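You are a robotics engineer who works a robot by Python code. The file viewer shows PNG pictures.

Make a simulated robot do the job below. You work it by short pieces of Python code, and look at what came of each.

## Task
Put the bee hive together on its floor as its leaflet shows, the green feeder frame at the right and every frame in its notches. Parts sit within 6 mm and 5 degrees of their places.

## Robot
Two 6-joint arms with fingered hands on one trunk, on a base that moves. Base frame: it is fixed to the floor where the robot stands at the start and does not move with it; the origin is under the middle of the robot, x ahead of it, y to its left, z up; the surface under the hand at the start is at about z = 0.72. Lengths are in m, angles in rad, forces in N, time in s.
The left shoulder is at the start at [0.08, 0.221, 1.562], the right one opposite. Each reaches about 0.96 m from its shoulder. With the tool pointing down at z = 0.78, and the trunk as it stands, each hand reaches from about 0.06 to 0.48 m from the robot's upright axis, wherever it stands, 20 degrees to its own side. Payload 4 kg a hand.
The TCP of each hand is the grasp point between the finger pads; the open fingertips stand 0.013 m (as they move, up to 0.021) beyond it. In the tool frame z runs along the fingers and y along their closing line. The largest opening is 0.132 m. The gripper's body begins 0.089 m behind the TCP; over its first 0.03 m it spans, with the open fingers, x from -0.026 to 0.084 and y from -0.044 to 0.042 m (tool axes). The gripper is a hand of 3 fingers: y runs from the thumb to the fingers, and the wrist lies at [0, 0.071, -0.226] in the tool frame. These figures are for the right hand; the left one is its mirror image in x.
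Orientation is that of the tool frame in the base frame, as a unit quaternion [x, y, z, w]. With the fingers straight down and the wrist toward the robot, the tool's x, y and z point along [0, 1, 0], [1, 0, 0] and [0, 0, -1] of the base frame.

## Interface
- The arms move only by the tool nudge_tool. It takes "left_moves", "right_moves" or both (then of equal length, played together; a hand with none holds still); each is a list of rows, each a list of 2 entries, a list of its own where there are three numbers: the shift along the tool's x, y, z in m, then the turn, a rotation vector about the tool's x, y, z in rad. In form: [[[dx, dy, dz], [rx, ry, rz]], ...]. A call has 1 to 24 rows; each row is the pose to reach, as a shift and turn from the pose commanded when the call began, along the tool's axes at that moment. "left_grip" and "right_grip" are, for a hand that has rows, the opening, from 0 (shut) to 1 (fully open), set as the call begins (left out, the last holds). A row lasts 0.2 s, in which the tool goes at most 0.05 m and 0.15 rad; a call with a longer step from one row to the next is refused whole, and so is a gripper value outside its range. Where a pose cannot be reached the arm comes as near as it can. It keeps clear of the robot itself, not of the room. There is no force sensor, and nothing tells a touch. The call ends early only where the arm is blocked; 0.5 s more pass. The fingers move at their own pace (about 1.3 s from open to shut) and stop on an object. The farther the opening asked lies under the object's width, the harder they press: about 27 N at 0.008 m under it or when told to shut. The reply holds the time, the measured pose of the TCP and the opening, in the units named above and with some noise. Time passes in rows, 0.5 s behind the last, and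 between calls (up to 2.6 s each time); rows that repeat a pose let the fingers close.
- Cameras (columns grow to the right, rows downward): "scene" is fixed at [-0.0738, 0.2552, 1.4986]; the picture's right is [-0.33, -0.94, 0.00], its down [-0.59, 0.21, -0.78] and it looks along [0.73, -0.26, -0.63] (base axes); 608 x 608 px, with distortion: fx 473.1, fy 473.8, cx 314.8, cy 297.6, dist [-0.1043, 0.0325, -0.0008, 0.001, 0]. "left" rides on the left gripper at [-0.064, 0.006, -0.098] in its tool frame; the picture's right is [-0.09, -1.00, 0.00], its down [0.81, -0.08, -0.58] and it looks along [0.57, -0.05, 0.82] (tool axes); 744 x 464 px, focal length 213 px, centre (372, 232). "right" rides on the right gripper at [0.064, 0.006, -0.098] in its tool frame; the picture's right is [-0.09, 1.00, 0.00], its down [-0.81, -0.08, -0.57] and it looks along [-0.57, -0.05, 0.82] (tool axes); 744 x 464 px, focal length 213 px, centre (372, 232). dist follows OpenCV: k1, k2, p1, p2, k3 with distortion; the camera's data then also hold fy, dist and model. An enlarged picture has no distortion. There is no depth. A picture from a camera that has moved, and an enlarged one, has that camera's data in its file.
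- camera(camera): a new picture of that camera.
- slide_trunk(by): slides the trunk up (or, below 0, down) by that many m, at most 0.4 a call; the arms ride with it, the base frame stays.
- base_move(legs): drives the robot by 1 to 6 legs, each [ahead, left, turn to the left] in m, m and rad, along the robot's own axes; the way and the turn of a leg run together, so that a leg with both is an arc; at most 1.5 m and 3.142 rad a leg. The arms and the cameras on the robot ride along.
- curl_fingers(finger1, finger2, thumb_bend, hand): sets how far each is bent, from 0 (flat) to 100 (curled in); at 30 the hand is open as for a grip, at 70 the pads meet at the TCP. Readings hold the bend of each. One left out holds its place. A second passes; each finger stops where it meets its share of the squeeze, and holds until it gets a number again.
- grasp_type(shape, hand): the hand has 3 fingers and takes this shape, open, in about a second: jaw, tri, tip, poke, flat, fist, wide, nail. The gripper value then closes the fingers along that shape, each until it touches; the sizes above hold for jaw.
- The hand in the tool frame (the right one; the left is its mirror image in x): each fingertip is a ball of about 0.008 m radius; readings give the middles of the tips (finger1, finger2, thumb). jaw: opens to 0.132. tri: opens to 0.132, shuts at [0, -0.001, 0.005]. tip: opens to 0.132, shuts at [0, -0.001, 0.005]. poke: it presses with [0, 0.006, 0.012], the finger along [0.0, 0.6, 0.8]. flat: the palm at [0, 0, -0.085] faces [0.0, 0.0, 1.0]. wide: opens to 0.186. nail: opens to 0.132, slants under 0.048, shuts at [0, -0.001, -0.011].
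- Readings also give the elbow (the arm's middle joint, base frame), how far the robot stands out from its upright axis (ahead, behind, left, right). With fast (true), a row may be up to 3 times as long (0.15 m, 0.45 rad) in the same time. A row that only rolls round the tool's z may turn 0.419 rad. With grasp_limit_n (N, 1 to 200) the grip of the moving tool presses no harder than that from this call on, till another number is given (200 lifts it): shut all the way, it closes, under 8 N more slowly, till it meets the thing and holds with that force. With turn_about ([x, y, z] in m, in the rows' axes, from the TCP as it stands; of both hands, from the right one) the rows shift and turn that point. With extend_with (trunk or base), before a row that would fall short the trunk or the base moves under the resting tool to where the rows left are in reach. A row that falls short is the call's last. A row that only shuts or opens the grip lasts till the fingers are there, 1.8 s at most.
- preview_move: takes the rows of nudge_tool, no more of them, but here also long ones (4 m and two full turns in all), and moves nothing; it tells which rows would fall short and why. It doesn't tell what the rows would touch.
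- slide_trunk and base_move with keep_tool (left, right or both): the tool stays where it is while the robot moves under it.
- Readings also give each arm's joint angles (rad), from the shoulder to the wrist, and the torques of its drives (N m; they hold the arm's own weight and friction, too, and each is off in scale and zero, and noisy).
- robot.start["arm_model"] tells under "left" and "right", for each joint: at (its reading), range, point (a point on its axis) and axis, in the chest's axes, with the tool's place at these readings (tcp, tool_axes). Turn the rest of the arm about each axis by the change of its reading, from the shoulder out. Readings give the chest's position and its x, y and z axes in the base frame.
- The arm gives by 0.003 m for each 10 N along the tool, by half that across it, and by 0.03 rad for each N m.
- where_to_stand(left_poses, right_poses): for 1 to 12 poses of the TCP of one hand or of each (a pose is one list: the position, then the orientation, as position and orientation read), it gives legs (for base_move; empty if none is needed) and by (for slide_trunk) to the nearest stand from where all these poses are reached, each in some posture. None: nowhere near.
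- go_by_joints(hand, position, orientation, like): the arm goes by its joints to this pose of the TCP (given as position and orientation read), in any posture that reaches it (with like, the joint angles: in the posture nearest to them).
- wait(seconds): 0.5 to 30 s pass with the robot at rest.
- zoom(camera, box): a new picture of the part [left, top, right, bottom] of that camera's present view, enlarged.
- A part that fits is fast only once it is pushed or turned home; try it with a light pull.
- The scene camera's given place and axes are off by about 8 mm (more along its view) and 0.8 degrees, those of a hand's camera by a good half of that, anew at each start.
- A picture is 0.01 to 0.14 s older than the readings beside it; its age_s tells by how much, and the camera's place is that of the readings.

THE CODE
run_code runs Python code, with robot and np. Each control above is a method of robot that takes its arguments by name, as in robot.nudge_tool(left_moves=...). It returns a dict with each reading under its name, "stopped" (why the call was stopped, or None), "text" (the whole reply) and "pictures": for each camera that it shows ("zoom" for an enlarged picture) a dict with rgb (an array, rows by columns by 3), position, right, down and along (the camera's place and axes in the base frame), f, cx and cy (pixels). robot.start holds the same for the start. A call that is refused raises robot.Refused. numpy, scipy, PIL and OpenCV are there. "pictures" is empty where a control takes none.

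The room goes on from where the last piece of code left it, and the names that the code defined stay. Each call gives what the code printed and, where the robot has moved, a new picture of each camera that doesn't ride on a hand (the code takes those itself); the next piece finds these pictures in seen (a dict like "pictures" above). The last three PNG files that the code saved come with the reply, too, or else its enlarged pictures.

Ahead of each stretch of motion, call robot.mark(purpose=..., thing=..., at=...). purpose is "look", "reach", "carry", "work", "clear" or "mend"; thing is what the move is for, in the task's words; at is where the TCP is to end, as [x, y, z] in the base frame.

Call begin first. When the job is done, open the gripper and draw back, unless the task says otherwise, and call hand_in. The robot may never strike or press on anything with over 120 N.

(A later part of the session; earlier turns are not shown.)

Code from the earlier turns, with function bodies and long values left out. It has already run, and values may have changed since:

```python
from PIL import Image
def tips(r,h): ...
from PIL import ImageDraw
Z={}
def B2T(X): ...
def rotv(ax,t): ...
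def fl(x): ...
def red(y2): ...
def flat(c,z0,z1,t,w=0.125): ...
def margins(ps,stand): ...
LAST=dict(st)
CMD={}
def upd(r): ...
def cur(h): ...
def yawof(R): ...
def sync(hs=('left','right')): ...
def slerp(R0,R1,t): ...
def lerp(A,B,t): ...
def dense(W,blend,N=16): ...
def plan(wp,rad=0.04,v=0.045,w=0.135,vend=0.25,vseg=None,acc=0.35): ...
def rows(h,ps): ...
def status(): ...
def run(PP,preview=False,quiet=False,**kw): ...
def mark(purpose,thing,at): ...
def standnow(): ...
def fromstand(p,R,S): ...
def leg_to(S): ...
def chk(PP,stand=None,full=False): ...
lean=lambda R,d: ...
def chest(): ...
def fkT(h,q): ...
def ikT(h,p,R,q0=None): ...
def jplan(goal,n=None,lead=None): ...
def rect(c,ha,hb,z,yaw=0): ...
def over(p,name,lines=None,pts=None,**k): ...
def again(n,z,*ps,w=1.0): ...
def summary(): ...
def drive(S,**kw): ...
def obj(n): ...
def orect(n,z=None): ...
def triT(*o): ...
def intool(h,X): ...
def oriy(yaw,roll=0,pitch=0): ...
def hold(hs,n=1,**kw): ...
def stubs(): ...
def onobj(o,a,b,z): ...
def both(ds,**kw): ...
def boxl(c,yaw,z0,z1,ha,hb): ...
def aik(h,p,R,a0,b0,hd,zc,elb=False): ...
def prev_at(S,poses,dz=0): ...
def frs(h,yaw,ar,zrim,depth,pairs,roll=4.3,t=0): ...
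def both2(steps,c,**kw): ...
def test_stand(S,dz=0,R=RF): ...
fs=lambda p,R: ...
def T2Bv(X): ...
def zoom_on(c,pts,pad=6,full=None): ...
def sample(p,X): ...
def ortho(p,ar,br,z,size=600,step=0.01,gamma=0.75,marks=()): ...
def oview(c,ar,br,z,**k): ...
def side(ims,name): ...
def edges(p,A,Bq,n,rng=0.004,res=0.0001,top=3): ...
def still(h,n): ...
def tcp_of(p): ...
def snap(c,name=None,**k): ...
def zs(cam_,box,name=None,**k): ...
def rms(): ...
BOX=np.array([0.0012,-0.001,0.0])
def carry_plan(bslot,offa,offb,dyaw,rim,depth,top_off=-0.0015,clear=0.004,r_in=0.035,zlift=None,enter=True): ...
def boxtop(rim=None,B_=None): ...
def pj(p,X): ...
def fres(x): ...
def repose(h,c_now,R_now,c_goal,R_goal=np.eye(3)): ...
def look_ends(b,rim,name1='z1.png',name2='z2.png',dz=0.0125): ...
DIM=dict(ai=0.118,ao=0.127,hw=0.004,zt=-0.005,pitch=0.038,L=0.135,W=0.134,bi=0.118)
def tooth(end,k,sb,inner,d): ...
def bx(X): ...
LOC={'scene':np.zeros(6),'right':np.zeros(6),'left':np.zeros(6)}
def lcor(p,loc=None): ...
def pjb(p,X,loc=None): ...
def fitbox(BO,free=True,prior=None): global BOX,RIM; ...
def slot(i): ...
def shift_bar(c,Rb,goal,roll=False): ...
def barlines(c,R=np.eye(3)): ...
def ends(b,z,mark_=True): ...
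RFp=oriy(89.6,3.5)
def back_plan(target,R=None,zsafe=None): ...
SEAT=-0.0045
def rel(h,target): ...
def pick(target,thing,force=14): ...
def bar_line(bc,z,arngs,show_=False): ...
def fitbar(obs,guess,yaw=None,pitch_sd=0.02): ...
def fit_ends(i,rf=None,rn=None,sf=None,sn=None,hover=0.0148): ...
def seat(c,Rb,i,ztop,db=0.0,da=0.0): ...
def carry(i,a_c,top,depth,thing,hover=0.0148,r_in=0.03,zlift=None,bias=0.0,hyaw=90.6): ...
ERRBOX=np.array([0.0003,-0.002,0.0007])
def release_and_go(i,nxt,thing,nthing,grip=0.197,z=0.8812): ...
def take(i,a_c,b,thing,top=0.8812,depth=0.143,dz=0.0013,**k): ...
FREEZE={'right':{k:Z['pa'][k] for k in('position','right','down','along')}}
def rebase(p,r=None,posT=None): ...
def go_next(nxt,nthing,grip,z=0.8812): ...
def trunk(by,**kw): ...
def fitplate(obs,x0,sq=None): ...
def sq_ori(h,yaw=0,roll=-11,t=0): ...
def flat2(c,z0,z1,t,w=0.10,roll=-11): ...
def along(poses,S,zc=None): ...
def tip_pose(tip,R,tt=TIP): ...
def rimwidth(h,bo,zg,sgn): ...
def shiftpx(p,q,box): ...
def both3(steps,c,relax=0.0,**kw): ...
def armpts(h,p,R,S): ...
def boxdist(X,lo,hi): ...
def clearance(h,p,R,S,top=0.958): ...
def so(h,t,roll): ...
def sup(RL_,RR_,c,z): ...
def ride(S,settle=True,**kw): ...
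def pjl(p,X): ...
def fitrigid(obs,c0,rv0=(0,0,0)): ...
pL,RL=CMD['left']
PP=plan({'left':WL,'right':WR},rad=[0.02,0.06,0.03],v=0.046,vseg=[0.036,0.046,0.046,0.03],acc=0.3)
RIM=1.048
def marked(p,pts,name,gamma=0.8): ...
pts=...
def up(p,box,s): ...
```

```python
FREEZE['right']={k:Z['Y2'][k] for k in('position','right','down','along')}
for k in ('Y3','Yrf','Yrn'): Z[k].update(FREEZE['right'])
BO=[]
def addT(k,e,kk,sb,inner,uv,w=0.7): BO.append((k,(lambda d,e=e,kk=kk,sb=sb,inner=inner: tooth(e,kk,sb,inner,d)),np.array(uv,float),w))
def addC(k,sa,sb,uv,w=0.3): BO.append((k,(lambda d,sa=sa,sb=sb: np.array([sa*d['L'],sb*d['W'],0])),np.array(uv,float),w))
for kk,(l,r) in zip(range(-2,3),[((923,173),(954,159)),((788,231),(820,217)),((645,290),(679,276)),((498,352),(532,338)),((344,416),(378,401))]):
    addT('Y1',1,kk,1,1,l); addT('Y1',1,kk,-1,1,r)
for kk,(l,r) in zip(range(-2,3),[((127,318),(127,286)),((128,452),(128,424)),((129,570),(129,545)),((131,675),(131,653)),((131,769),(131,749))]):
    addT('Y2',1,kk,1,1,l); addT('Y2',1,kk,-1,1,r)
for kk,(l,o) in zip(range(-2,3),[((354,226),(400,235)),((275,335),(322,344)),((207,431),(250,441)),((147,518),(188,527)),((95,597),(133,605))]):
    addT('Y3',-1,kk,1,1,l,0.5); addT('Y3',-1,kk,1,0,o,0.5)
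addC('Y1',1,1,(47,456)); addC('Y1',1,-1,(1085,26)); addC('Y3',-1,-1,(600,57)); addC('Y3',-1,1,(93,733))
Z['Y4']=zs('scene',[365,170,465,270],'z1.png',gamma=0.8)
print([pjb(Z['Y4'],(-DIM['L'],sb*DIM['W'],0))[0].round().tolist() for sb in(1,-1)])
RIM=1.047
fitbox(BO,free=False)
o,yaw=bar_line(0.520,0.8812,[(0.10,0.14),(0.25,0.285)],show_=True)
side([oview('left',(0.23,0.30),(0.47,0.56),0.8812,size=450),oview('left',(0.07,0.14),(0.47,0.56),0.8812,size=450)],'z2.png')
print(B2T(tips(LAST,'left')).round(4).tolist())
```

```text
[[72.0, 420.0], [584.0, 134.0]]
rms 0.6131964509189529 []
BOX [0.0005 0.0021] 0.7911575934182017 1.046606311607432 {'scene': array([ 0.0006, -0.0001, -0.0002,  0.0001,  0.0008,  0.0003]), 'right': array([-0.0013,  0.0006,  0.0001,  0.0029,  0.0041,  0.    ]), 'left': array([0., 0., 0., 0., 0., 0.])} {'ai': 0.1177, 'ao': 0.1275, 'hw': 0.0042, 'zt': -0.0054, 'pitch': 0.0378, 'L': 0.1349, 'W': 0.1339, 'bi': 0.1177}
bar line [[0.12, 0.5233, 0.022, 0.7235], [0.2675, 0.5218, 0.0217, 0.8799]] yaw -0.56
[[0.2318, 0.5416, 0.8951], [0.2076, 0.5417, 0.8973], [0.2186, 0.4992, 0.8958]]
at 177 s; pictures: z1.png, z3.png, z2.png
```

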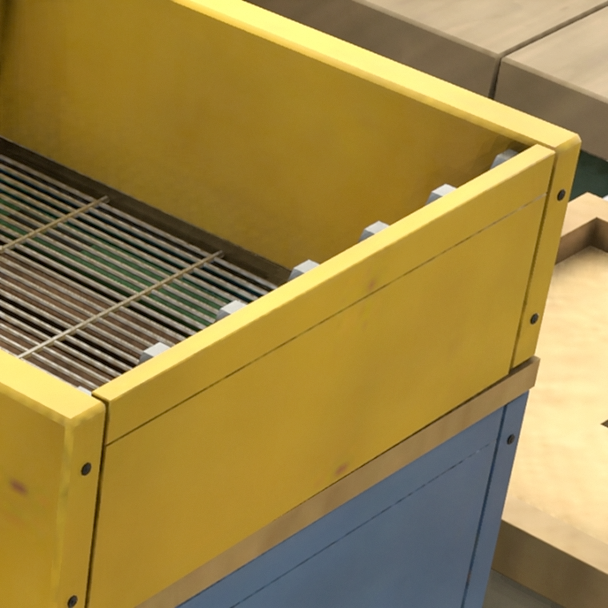

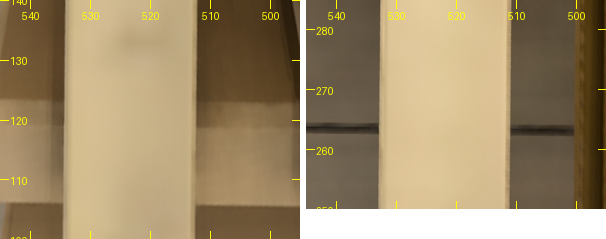

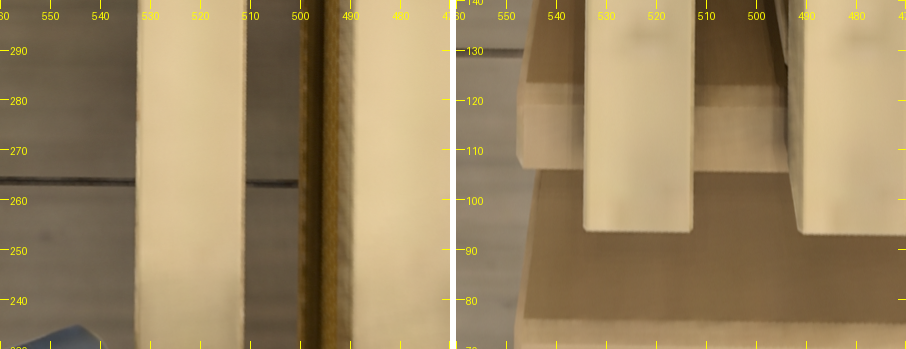

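```python
LEC={'ledge':((0.178,-0.183,0.72),(0.4,0.253,0.945)),'leaf1':((0.2,-0.176,0.94),(0.4,0.25,1.03)),'leaf2':((0.24,-0.176,1.03),(0.4,0.25,1.11)),'leaf3':((0.28,-0.176,1.11),(0.4,0.25,1.21))}
def frame_clear(PP,depth=0.08):
    m={k:9 for k in LEC}; m['super']=9
    for p,R in PP['left']:
        pts=np.array([p+[a,b,z] for a in np.linspace(-0.1253,0.1253,6) for b in(-0.011,0.011) for z in(0,-depth/2,-depth)])
        for k,v in LEC.items(): m[k]=min(m[k],boxdist(pts,*v).min())
        if p[1]>0.11: m['super']=min(m['super'],boxdist(pts,(-0.135,-0.135,0.7),(0.137,0.152,RIM)).min())
    return {k:round(float(v),3) for k,v in m.items()}
def carry(i,a_c,top,depth,thing,hover=0.0148,r_in=0.03,zlift=None,bias=0.0,hyaw=90.5,wb=0.22,go=True):
    t=B2T(tips(LAST,'left')); pm,Rm=cur('left'); p,R=CMD['left']
    off=np.array([a_c-pm[0],((t[0,1]+t[1,1])/2+t[2,1])/2-pm[1]-0.0015,top-pm[2]])
    dy=BOX[2]+np.radians(hyaw-yawof(Rm)); Rn=rotv([0,0,1],dy)@R
    hov=bx((0,slot(i)+bias,hover))-off-ERRBOX; zh=RIM+depth+0.018-off[2]
    zl=zlift or p[2]+depth+0.022
    W=[(np.array([p[0],p[1],zl]),R),(np.array([hov[0]+0.002,wb,max(zh,zl)]),Rn),(np.array([hov[0],hov[1],zh+r_in*0.3]),Rn),(hov,Rn)]
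    PP=plan({'left':W},rad=[0.022,0.06,r_in],v=0.046,vseg=[0.034,0.046,0.046,0.034],acc=0.3)
    print(frame_clear(PP)); chk(PP)
    if not go: return PP
    txt=robot.preview_move(left_moves=rows('left',PP['left'][:24]))['text']
    if 'every row' not in txt: print(txt); return PP
    mark('carry',thing,bx((0,slot(i),SEAT))); run(PP)
    ends(slot(i)+bias,hover)
    return PP
t=pick((0.2188,0.5207,0.8812+0.0003),'yellow frame',force=14)
zs('left',[290,140,490,265],'z2.png',gamma=0.8)
Z['yf']=zs('scene',[60,270,180,390],'z1.png',gamma=0.8)
PP=carry(5,0.2188,0.8812,0.08,'yellow frame',go=False)
```

```text
before [0.2181 0.5216 0.8822] [[0.2306, 0.5431, 0.8765], [0.2064, 0.5431, 0.8787], [0.2175, 0.5007, 0.8772]]
after [0.2185 0.5193 0.8799] [[0.2301, 0.5367, 0.8757], [0.2063, 0.5369, 0.8758], [0.2183, 0.5022, 0.8757]] 0.0206
{'ledge': 0.062, 'leaf1': 0.038, 'leaf2': 0.067, 'leaf3': 0.102, 'super': 0.019}
left min margin 0.09 at row 8 of 22; max pitch 1.88; min elbow z 1.20
at 179 s; pictures: scene, z2.png, z1.png
```

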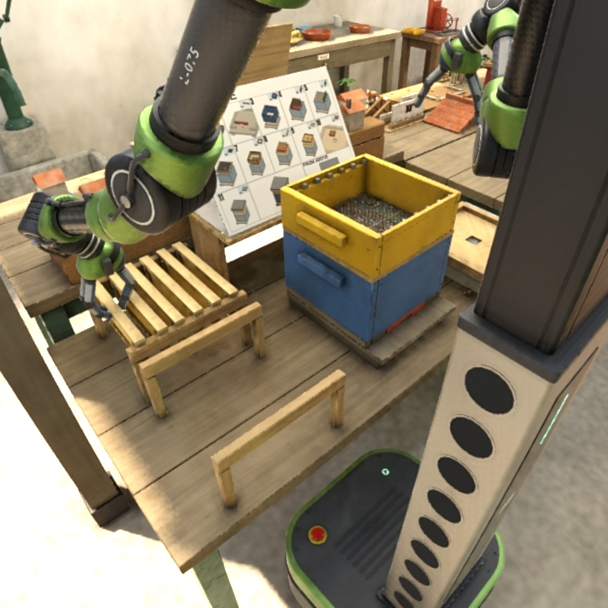

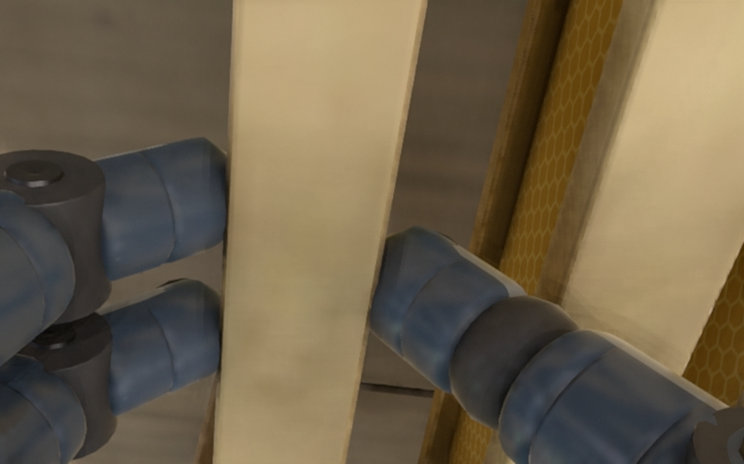

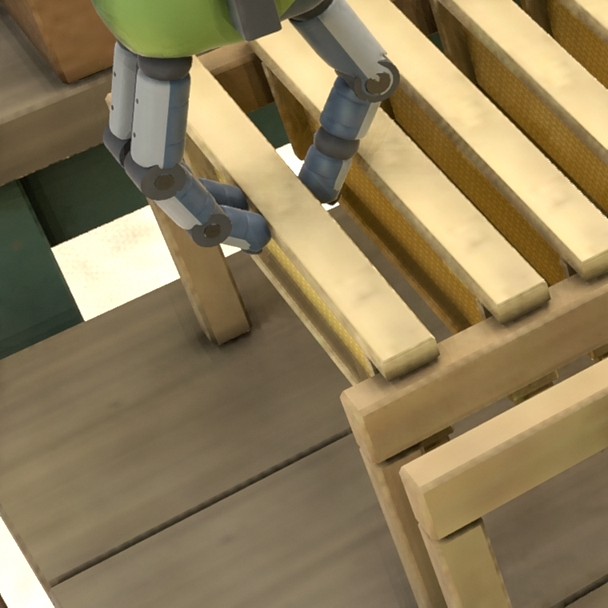

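```python
PP=carry(5,0.2188,0.8812,0.08,'yellow frame')
```

```text
{'ledge': 0.062, 'leaf1': 0.038, 'leaf2': 0.067, 'leaf3': 0.102, 'super': 0.019}
left min margin 0.09 at row 8 of 22; max pitch 1.88; min elbow z 1.20
22 rows
left [ 0.0029 -0.0521  1.0581] yaw 91.4 w 0.0202 err [ 0.0022 -0.0008 -0.0013] [-0.    -0.003  0.006] q [-0.998  0.333  1.515  0.332 -1.3    2.581]
right [ 0.0196 -0.2721  1.1513] yaw -160.1 w 0.1316 err [-0.0004  0.0029  0.0013] [ 0.004  0.002 -0.002] q [ 0.951  0.019  2.19   0.764 -1.824  2.194]
base [-0.3529  0.2032] 0.46 chest z 1.5723 t 185.0
at 185 s; pictures: scene, z1.png
```

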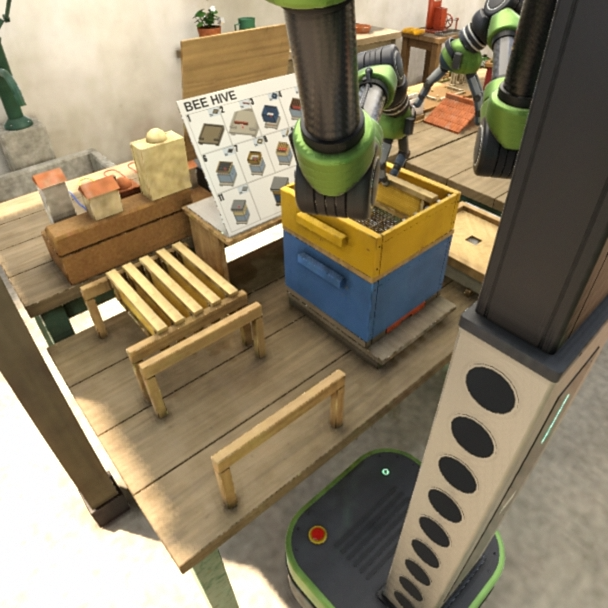

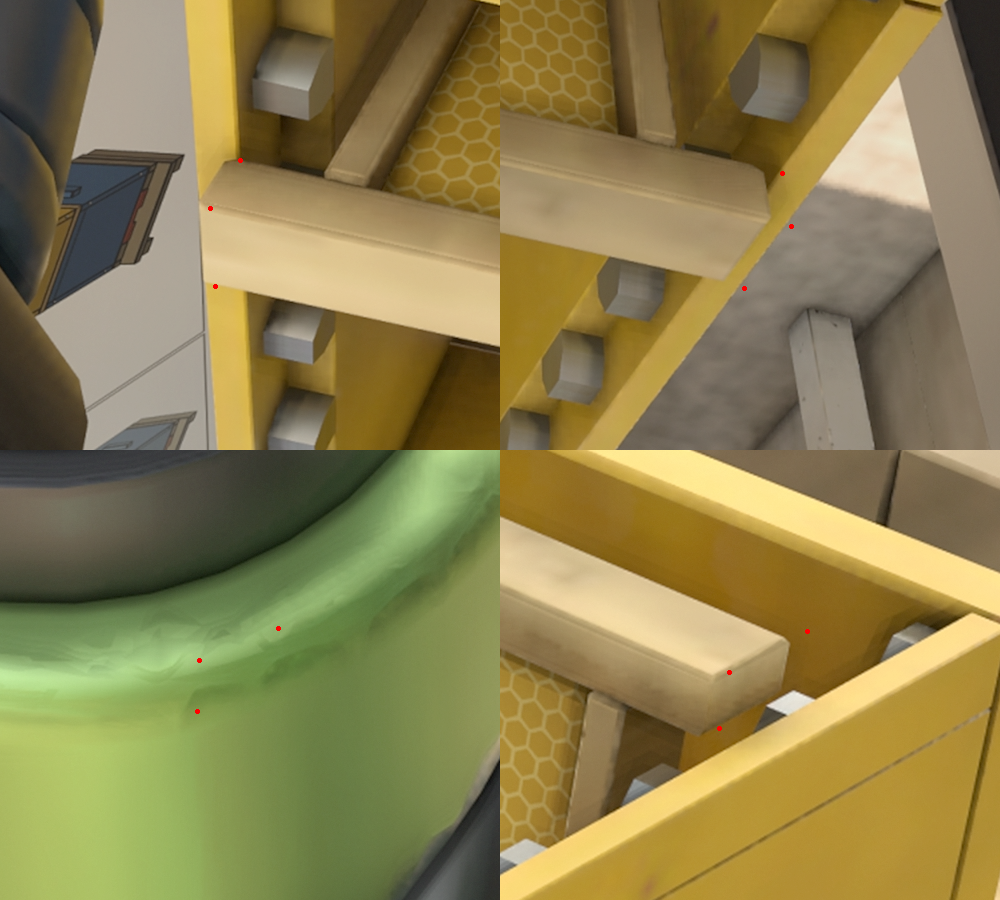

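```python
c,Rb=fit_ends(5,rf=((226,159),(199,205),(204,284)),rn=((766,171),(771,220),(725,281)),sn=((702,736),(709,680),(790,639))); print(slot(5))
```

```text
bar line [[-0.09, -0.0519, 0.0215, 0.7711], [0.0475, -0.0503, 0.0215, 1.3488]] yaw 0.67
bar centre (mm) [  2.5 -55.2  13.6] rpy deg [-0.3  -0.22 -0.13] rms px 1.5
 far end [127.8 -55.4  14.1]  near end [-122.8  -54.9   13.1]
-0.056626684267423934
at 185 s; pictures: z3.png
```

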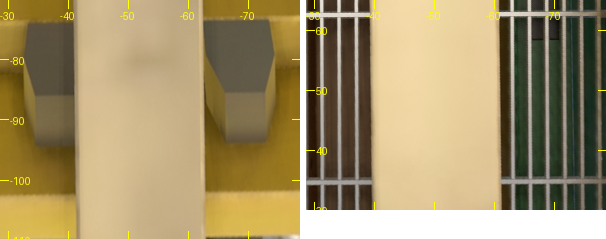

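```python
seat(c,Rb,5,-0.0035,da=-0.0003)
```

```text
5 rows
left [ 0.0014 -0.0531  1.0408] yaw 91.3 w 0.0201 err [ 0.0035 -0.0003 -0.0015] [ 0.    -0.004  0.002] q [-1.005  0.328  1.477  0.333 -1.257  2.573]
right [ 0.0195 -0.272   1.1514] yaw -160.1 w 0.1316 err [-0.0005  0.003   0.0014] [ 0.004  0.002 -0.002] q [ 0.951  0.019  2.19   0.764 -1.824  2.194]
base [-0.3529  0.2032] 0.46 chest z 1.5723 t 186.3
at 186 s; pictures: scene, z1.png
```

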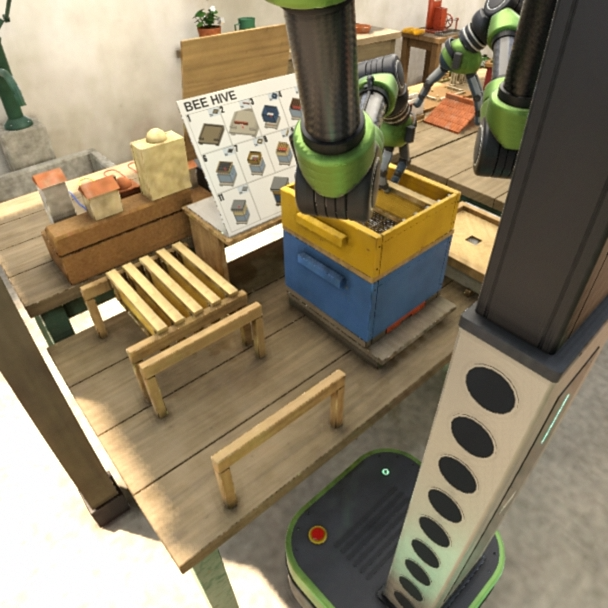

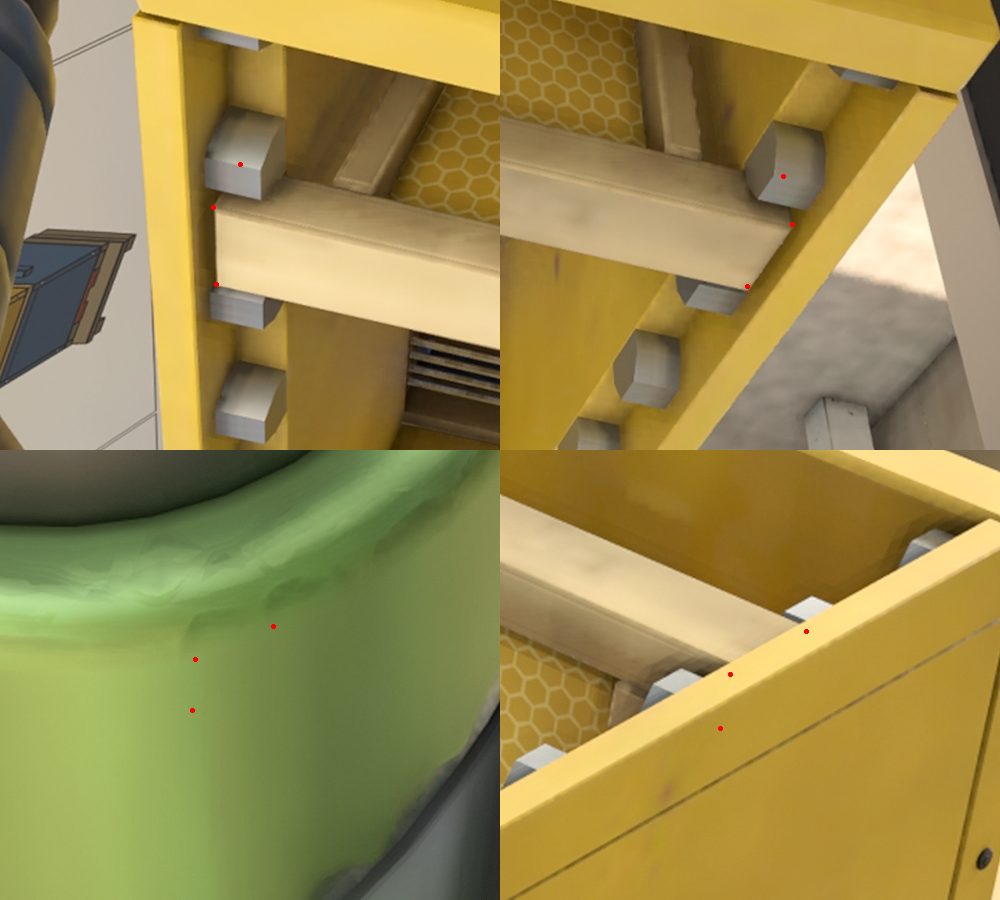

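```python
ERRBOX=np.array([0.0028,-0.0006,-0.0005])
def hand_clear(PP,h='left'):
    m={k:9 for k in LEC}
    sg=-1 if h=='left' else 1
    loc=np.array([[sg*x,y,z] for x in(-0.026,0.03,0.084) for y in(-0.044,0.042) for z in(-0.089,-0.12)]+[[x,y,z] for x in(-0.02,0.02) for y,z in((-0.058,-0.045),(0.06,-0.045),(-0.03,0.005),(0.03,0.005))])
    for p,R in PP[h]:
        pts=p+loc@R.T
        for k,v in LEC.items(): m[k]=min(m[k],boxdist(pts,*v).min())
    return {k:round(float(v),3) for k,v in m.items()}
def back_plan(target,R=None,zsafe=None):
    p,R0_=CMD['left']; R=RFp if R is None else R; target=np.array(target,float)
    zs_=zsafe or RIM+0.04
    wb=0.2 if target[1]>0.41 else 0.27
    W=[(np.array([p[0],p[1],max(zs_,p[2]+0.03)]),R0_),(np.array([p[0]+(target[0]-p[0])*0.3,wb,zs_]),slerp(R0_,R,0.5)),(target+[0,0,0.03],R),(target,R)]
    PP=plan({'left':W},rad=[0.02,0.06,0.03],v=0.046,vseg=[0.04,0.046,0.046,0.03],acc=0.3)
    print(hand_clear(PP)); return PP
def near_end(b,z=0.8812,a=0.0935):
    p=zoom_on('left',[(a+da,b+db,z) for da in(-0.015,0.015) for db in(-0.015,0.015)])
    e=edges(p,(a,b-0.007,z),(a,b+0.007,z),(1,0,0),rng=0.008); print('near end',e); return a+e[0][0]/1000
b=release_and_go(5,(0.2185,0.478),'yellow frame','yellow frame',grip=0.2)
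ae=near_end(b+0.0025)
```

```text
{'ledge': 0.08, 'leaf1': 0.053, 'leaf2': 0.038, 'leaf3': 0.066}
released [ 0.0011 -0.0529  1.0409] 0.0266
17 rows
left [0.2197 0.4783 0.8972] yaw 89.8 w 0.0272 err [ 0.0012 -0.0007 -0.001 ] [ 0.002 -0.002  0.003] q [ 0.215  0.394  0.953  0.618 -1.52   1.253]
right [ 0.0201 -0.2726  1.1517] yaw -160.1 w 0.1316 err [0.0001 0.0024 0.0017] [ 0.004  0.002 -0.002] q [ 0.955  0.019  2.189  0.766 -1.826  2.192]
base [-0.3529  0.2032] 0.46 chest z 1.5721 t 192.2
bar line [[0.1185, 0.4756, 0.0219, 0.8077], [0.266, 0.4748, 0.0216, 0.8791]] yaw -0.29
bar b (tip frame) 0.4735 tips [[0.2324, 0.4998, 0.8941], [0.208, 0.4995, 0.8929], [0.2197, 0.4565, 0.8916]]
near end [(np.float64(-0.4), 0.9), (np.float64(-4.7), 0.03), (np.float64(-6.2), 0.02)]
at 192 s; pictures: scene, z1.png, z2.png
```

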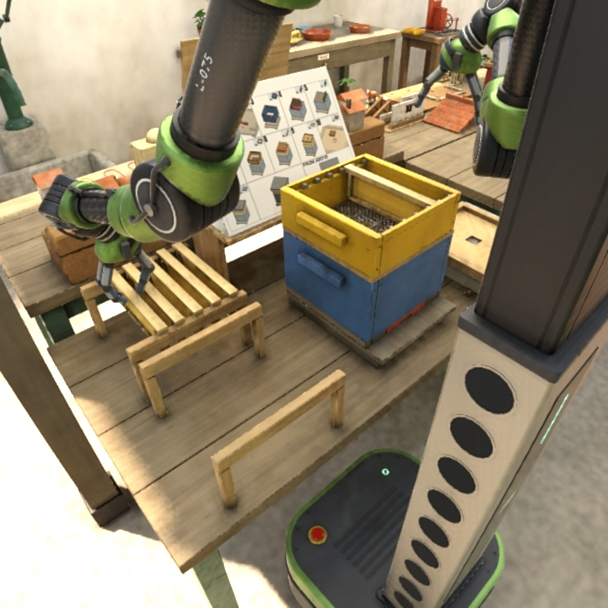

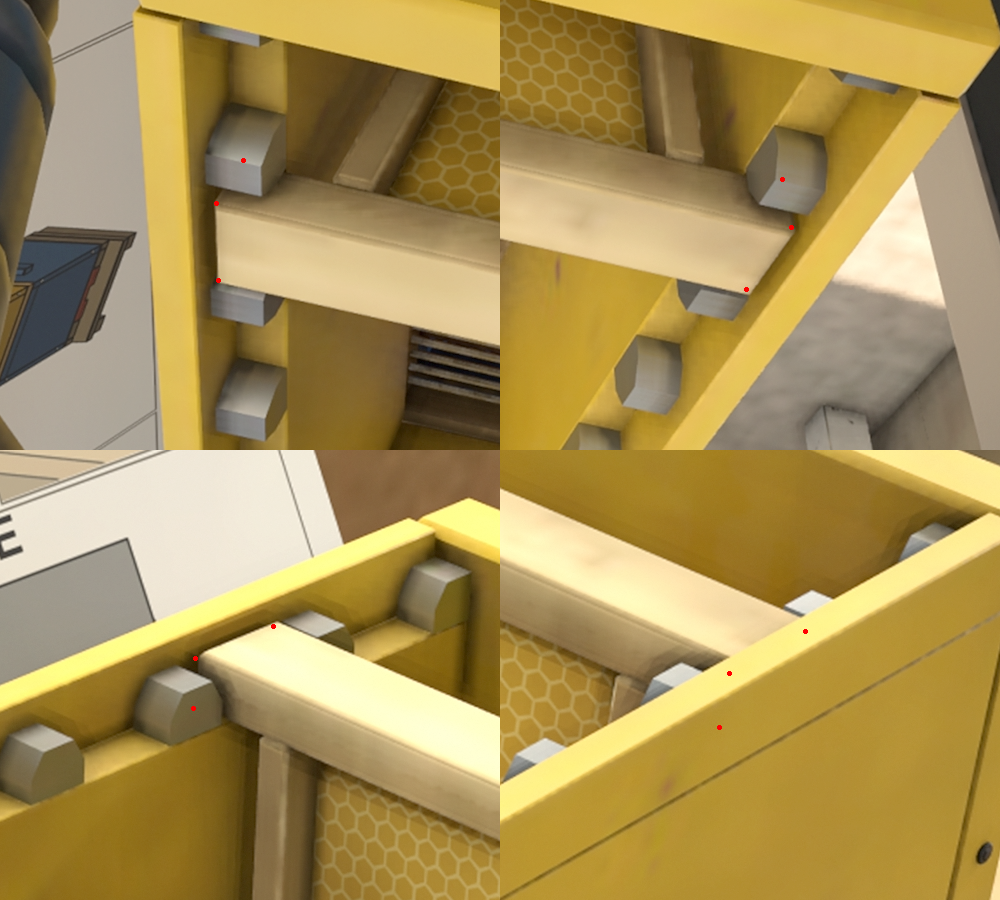

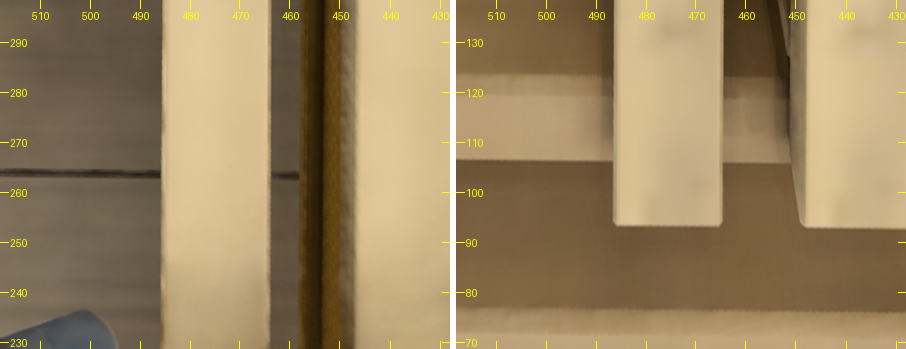

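```python
def nb_edge(b,z=0.8812):
    p=zoom_on('left',[(a,b+db,z) for a in(0.25,0.285) for db in(-0.045,0.0)])
    e=edges(p,(0.25,b-0.03,z),(0.285,b-0.03,z),(0,1,0),rng=0.009,top=4); print('neighbour edge cands',[(round(b-0.03+x[0]/1000,4),x[1]) for x in e])
def pick2(a,b,nb,thing,top=0.8812,dz=0.0003,force=14):
    "b: bar centre, nb: neighbour's near edge (both in the tip frame)"
    th=B2T(tips(LAST,'left'))[2,1]-cur('left')[0][1]
    mid=(b-0.011+nb)/2; fin=max(nb+0.0152,b+th)
    R=CMD['left'][1]
    t1=rel('left',(a,mid+0.0005-th,top+dz+0.0085)); t2=rel('left',(a,fin-th,top+dz))
    mark('reach',thing,(a,fin-th,top+dz))
    run(plan({'left':[(t1,R),(t2,R)]},v=0.007,rad=0.002),quiet=True)
    print('before',cur('left')[0],B2T(tips(LAST,'left')).round(4).tolist())
    hold(['left'],left_grip=0,grasp_limit_n=force,quiet=True)
    t=B2T(tips(LAST,'left')); print('after',cur('left')[0],t.round(4).tolist(),LAST['left_width'])
    zs('left',[290,140,490,265],'z2.png',gamma=0.8)
    return t
nb_edge(0.475)
t=pick2(0.2184,0.4735,0.4455,'yellow frame')
o,yaw=bar_line(cur('left')[0][1]+0.0015,0.8812,[(0.10,0.14),(0.25,0.285)]); ae=near_end(o[0][1]); nb_edge(0.475)
```

```text
neighbour edge cands [(np.float64(0.4532), 0.46), (np.float64(0.4469), 0.45), (np.float64(0.4499), 0.34), (np.float64(0.4481), 0.19)]
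before [0.2181 0.4811 0.8829] [[0.2308, 0.5026, 0.8798], [0.2064, 0.5024, 0.8786], [0.2181, 0.4593, 0.8773]]
after [0.2185 0.4823 0.881 ] [[0.2311, 0.4994, 0.8776], [0.2071, 0.4991, 0.8776], [0.2191, 0.4649, 0.8769]] 0.0191
bar line [[0.12, 0.485, 0.0219, 0.7114], [0.2675, 0.4844, 0.0217, 0.8349]] yaw -0.23
near end [(np.float64(-0.6), 0.78), (np.float64(-4.7), 0.02), (np.float64(-6.5), 0.02)]
neighbour edge cands [(np.float64(0.4469), 0.39), (np.float64(0.4507), 0.3), (np.float64(0.4491), 0.13), (np.float64(0.4515), 0.07)]
at 194 s; pictures: scene, z2.png
```

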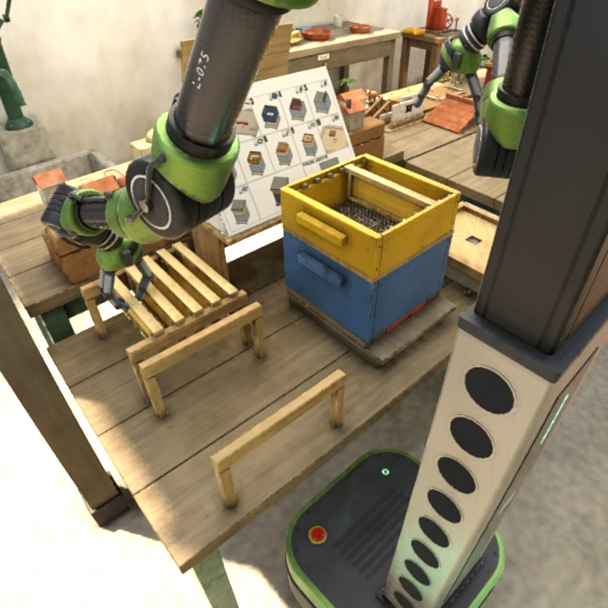

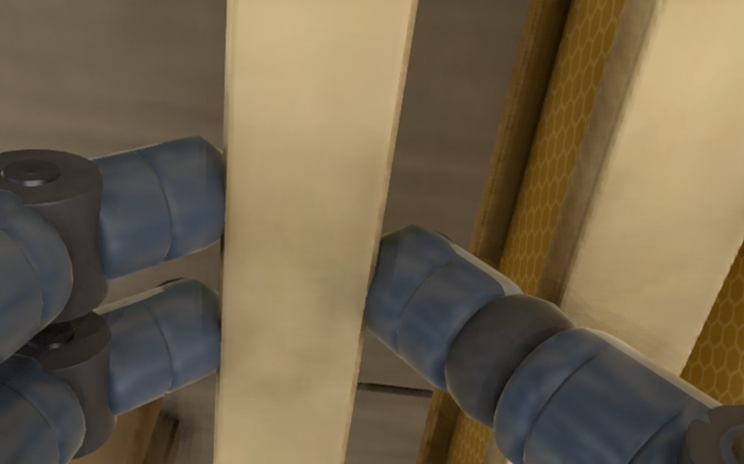

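```python
PP=carry(4,0.2182,0.8812,0.08,'yellow frame')
```

```text
{'ledge': 0.066, 'leaf1': 0.034, 'leaf2': 0.062, 'leaf3': 0.097, 'super': 0.02}
left min margin 0.11 at row 8 of 20; max pitch 1.86; min elbow z 1.20
20 rows
left [ 0.0003 -0.0185  1.0609] yaw 91.4 w 0.0186 err [ 0.0021 -0.004  -0.0008] [0.002 0.001 0.004] q [-0.963  0.255  1.637  0.347 -1.354  2.566]
right [ 0.0192 -0.2723  1.1517] yaw -160.1 w 0.1316 err [-0.0008  0.0027  0.0017] [ 0.004  0.002 -0.002] q [ 0.951  0.019  2.19   0.764 -1.824  2.194]
base [-0.3529  0.2032] 0.46 chest z 1.5719 t 199.5
at 200 s; pictures: scene, z1.png
```

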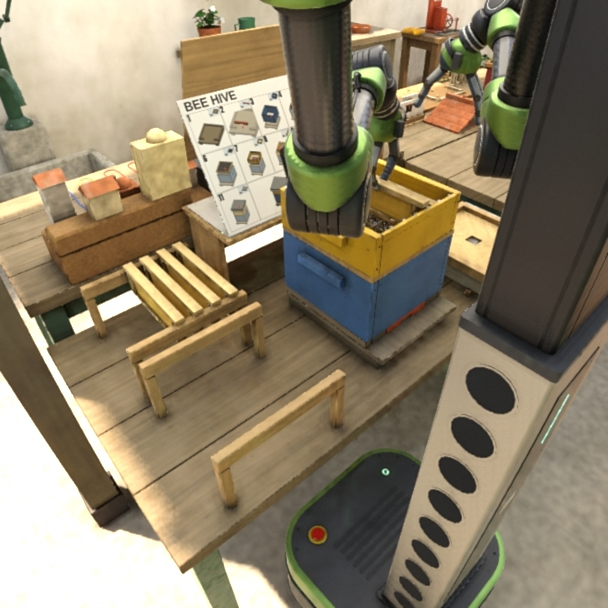

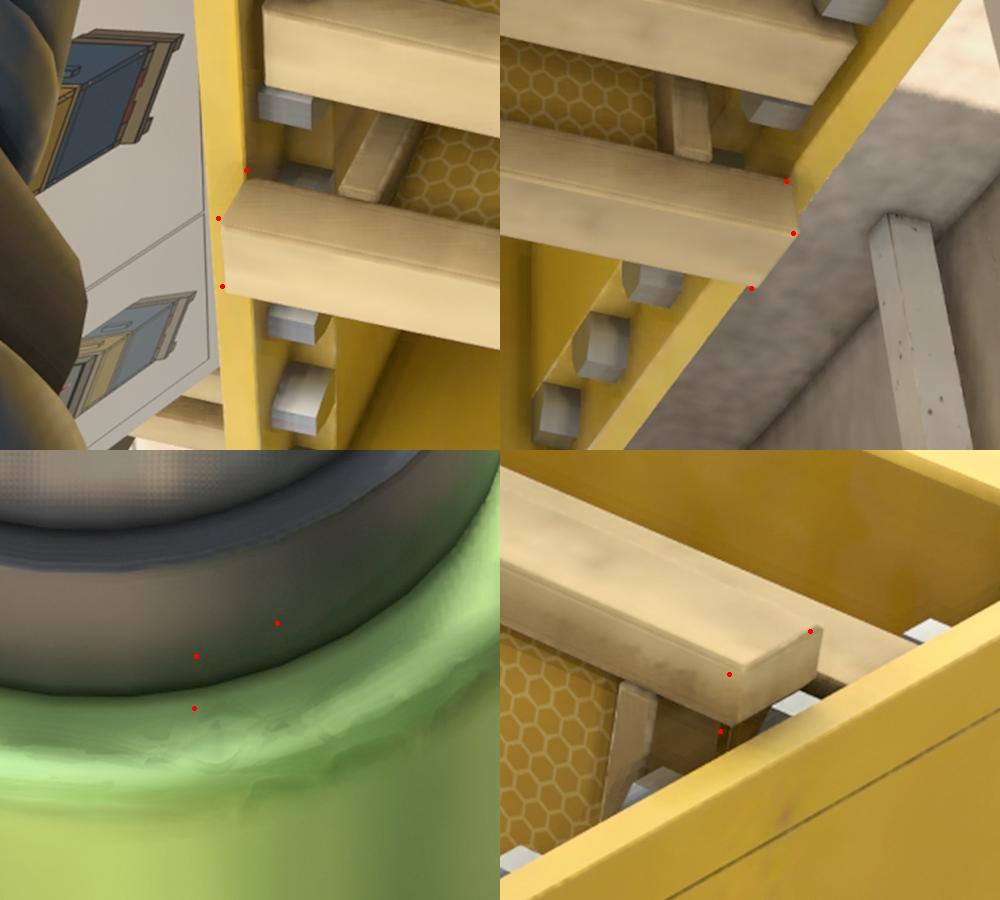

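```python
c,Rb=fit_ends(4,rf=((248,178),(222,225),(225,292)),rn=((793,181),(800,233),(757,290)),sn=((735,727),(745,670),(825,626))); print(slot(4)); print(B2T(tips(LAST,'left')).round(4).tolist())
```

```text
bar line [[-0.09, -0.0184, 0.0218, 0.5972], [0.0475, -0.0154, 0.0218, 1.2329]] yaw 1.25
bar centre (mm) [ -1.1 -19.8  15.7] rpy deg [ 0.09 -0.1   0.47] rms px 1.5
 far end [124.2 -18.8  15.9]  near end [-126.4  -20.8   15.5]
-0.018875561422474645
[[0.0125, -0.001, 1.0575], [-0.0115, -0.002, 1.0576], [0.0007, -0.0347, 1.0569]]
at 200 s; pictures: z3.png
```

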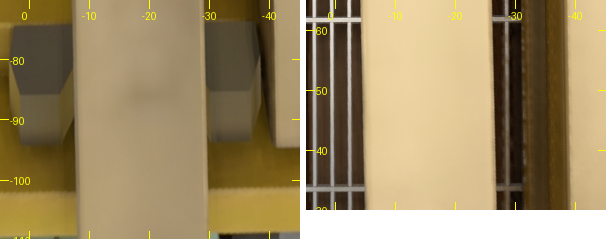

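```python
seat(c,Rb,4,0.0015,db=0.0005,da=-0.0006)
```

```text
5 rows
left [ 0.0005 -0.0161  1.0472] yaw 90.8 w 0.0186 err [ 0.0019 -0.003  -0.0003] [ 0.    -0.002  0.002] q [-0.956  0.244  1.613  0.358 -1.326  2.539]
right [ 0.0191 -0.2725  1.1517] yaw -160.1 w 0.1316 err [-0.0009  0.0025  0.0017] [ 0.004  0.002 -0.002] q [ 0.951  0.019  2.19   0.764 -1.824  2.194]
base [-0.3529  0.2032] 0.46 chest z 1.572 t 200.8
at 201 s; pictures: scene, z1.png
```

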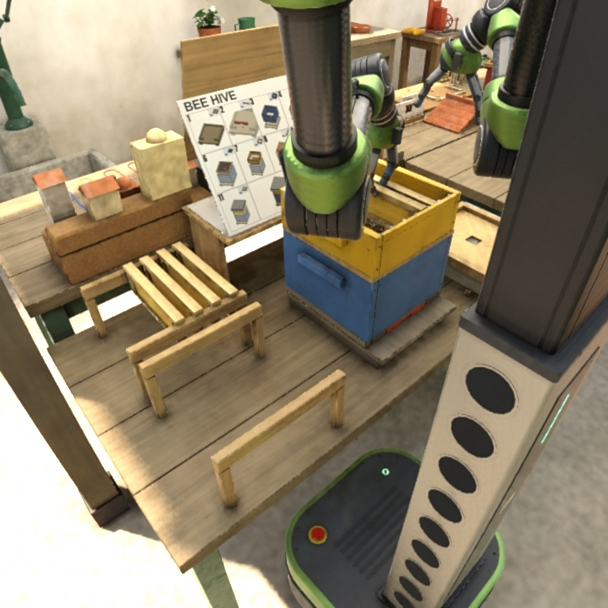

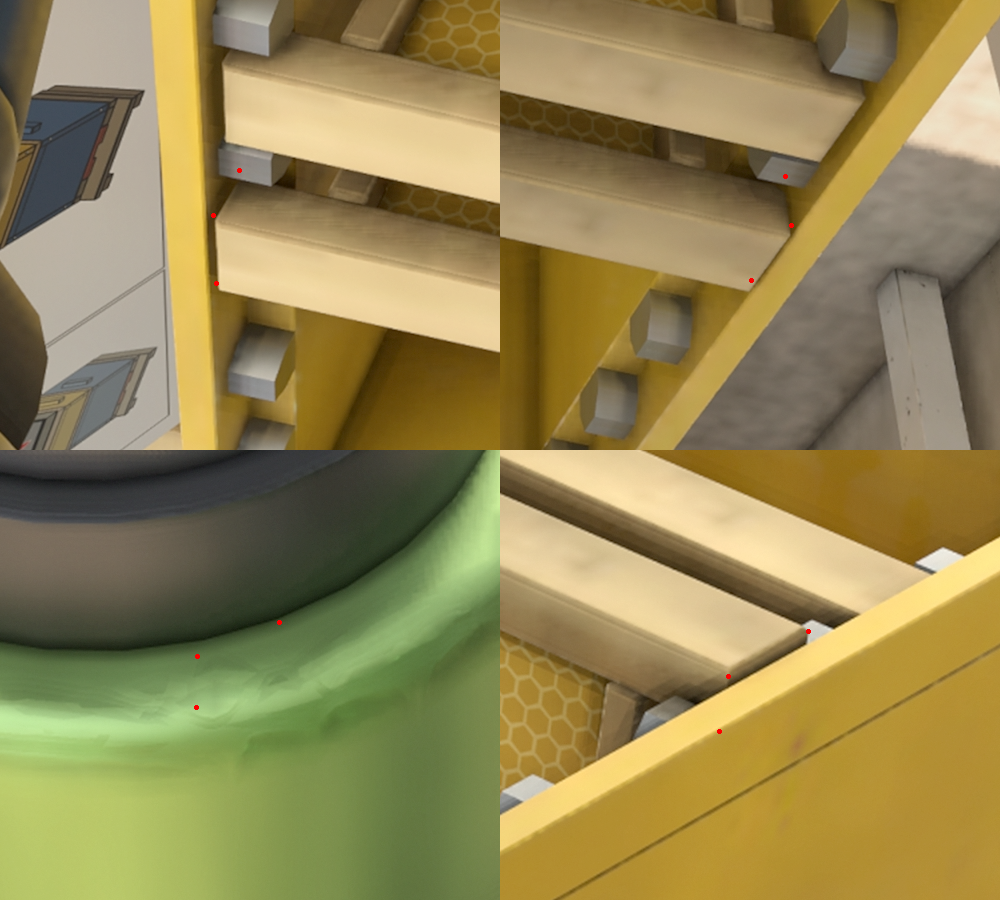

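```python
b=release_and_go(4,(0.2175,0.4345),'yellow frame','yellow frame',grip=0.197)
ae=near_end(b+0.0025); nb_edge(b+0.0015)
```

```text
{'ledge': 0.07, 'leaf1': 0.039, 'leaf2': 0.023, 'leaf3': 0.056}
released [ 0.0011 -0.0139  1.0465] 0.0256
16 rows
left [0.2182 0.437  0.8962] yaw 90.0 w 0.0271 err [ 0.0007  0.0015 -0.002 ] [-0.002  0.001  0.007] q [ 0.134  0.365  0.993  0.634 -1.485  1.326]
right [ 0.0189 -0.2729  1.1509] yaw -160.1 w 0.1316 err [-0.0011  0.0021  0.0009] [ 0.004  0.002 -0.002] q [ 0.955  0.019  2.189  0.766 -1.824  2.192]
base [-0.3529  0.2032] 0.46 chest z 1.5725 t 205.5
bar line [[0.1175, 0.4378, 0.022, 0.6968], [0.265, 0.4362, 0.0217, 0.8703]] yaw -0.60
bar b (tip frame) 0.4352 tips [[0.23, 0.4589, 0.8921], [0.2064, 0.4577, 0.8921], [0.2175, 0.4153, 0.8905]]
near end [(np.float64(-1.8), 0.83), (np.float64(-5.4), 0.02), (np.float64(-7.5), 0.02)]
neighbour edge cands [(np.float64(0.4118), 0.52), (np.float64(0.4049), 0.43), (np.float64(0.408), 0.3), (np.float64(0.4132), 0.19)]
at 206 s; pictures: scene, z1.png, z2.png
```

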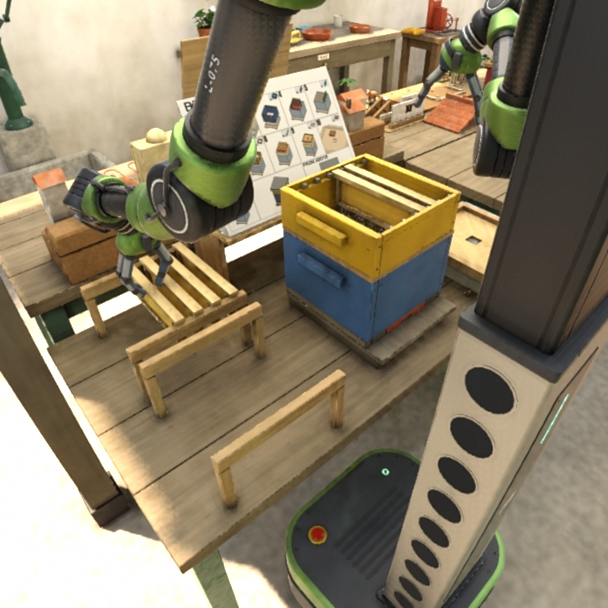

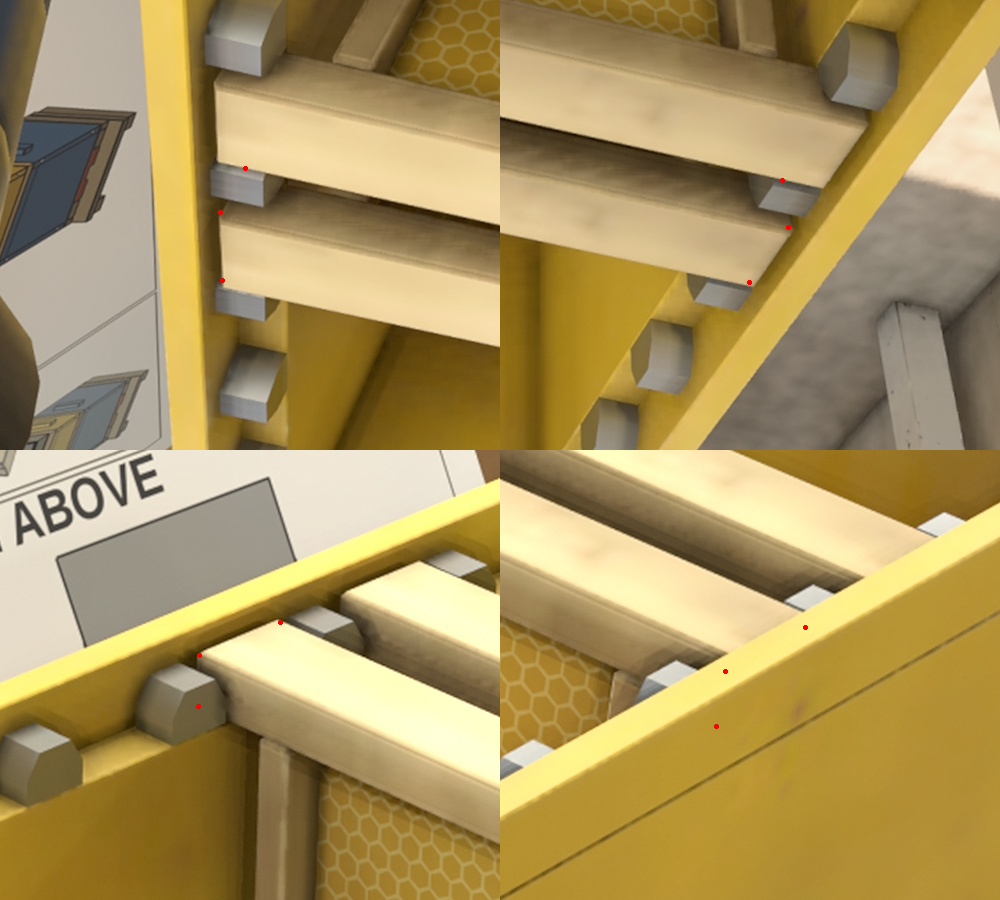

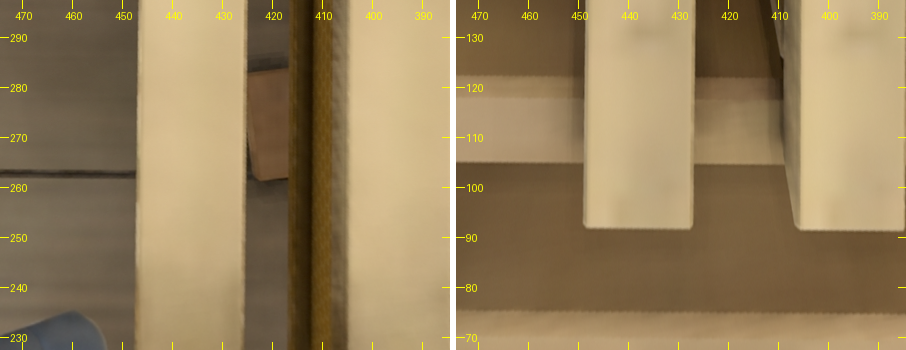

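```python
def take2(i,a_c,b,nb,thing='yellow frame',dz=-0.0006,**k):
    t=pick2(a_c,b,nb,thing,dz=dz)
    if 0.0165<LAST['left_width']<0.023 and t[:,2].max()<0.8782 and t[:,2].min()>0.8725:
        return carry(i,a_c,0.8812,0.08,thing,**k)
    print('grip doubtful')
ERRBOX=np.array([0.0022,-0.0012,0.0002])
PP=take2(3,0.2174,0.4352,0.4036)
```

```text
before [0.2182 0.4391 0.8835] [[0.23, 0.461, 0.8794], [0.2064, 0.4598, 0.8794], [0.2176, 0.4174, 0.8778]]
after [0.2166 0.4376 0.8807] [[0.2285, 0.4553, 0.877], [0.2036, 0.4547, 0.8767], [0.2171, 0.4207, 0.8765]] 0.0199
{'ledge': 0.066, 'leaf1': 0.026, 'leaf2': 0.056, 'leaf3': 0.088, 'super': 0.021}
left min margin 0.14 at row 10 of 19; max pitch 1.83; min elbow z 1.20
19 rows
left [0.0005 0.0233 1.0577] yaw 90.9 w 0.0183 err [ 0.0033 -0.0001 -0.003 ] [-0.    -0.002 -0.   ] q [-0.909  0.168  1.745  0.375 -1.393  2.517]
right [ 0.0208 -0.2737  1.1511] yaw -159.9 w 0.1316 err [0.0008 0.0013 0.0011] [0.004 0.002 0.001] q [ 0.951  0.019  2.189  0.764 -1.824  2.192]
base [-0.3529  0.2032] 0.46 chest z 1.5722 t 212.4
at 212 s; pictures: scene, z2.png, z1.png
```

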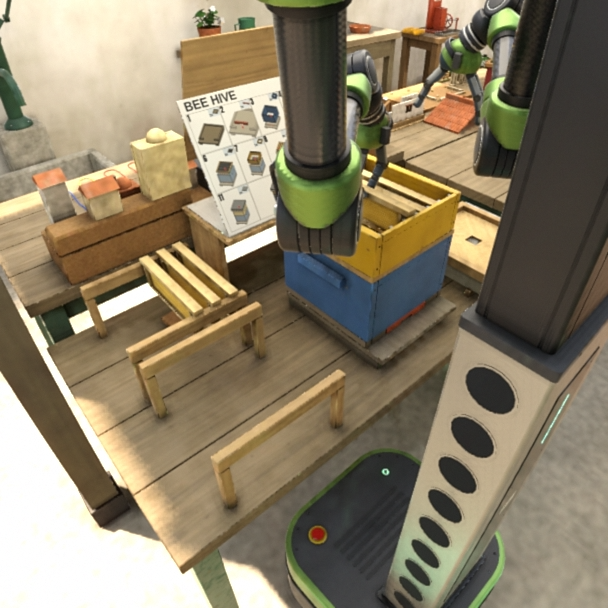

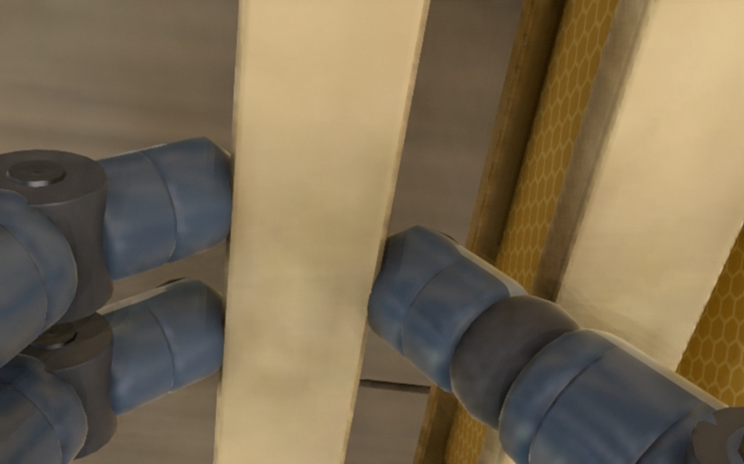

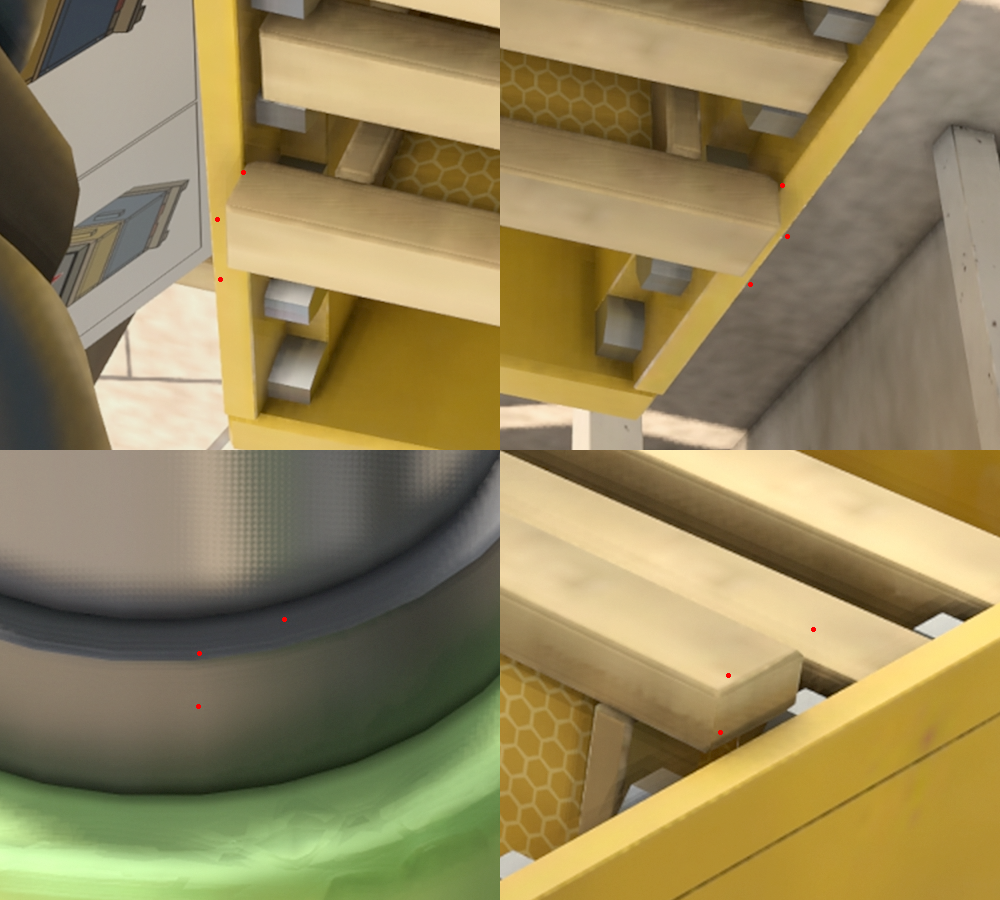

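```python
c,Rb=fit_ends(3,rf=((249,161),(227,206),(229,267)),rn=((777,177),(780,226),(743,276)),sn=((710,752),(718,695),(804,653))); print(slot(3)); print(B2T(tips(LAST,'left')).round(4).tolist())
```

```text
bar line [[-0.09, 0.0246, 0.021, 0.6615], [0.0475, 0.0247, 0.021, 1.499]] yaw 0.04
bar centre (mm) [-0.2 19.7 12.1] rpy deg [ 0.62 -0.13 -0.71] rms px 1.5
 far end [125.1  18.1  12.4]  near end [-125.4   21.3   11.8]
0.018875561422474645
[[0.0115, 0.04, 1.0533], [-0.0127, 0.0402, 1.0537], [0.0012, 0.0063, 1.0526]]
at 212 s; pictures: z3.png
```

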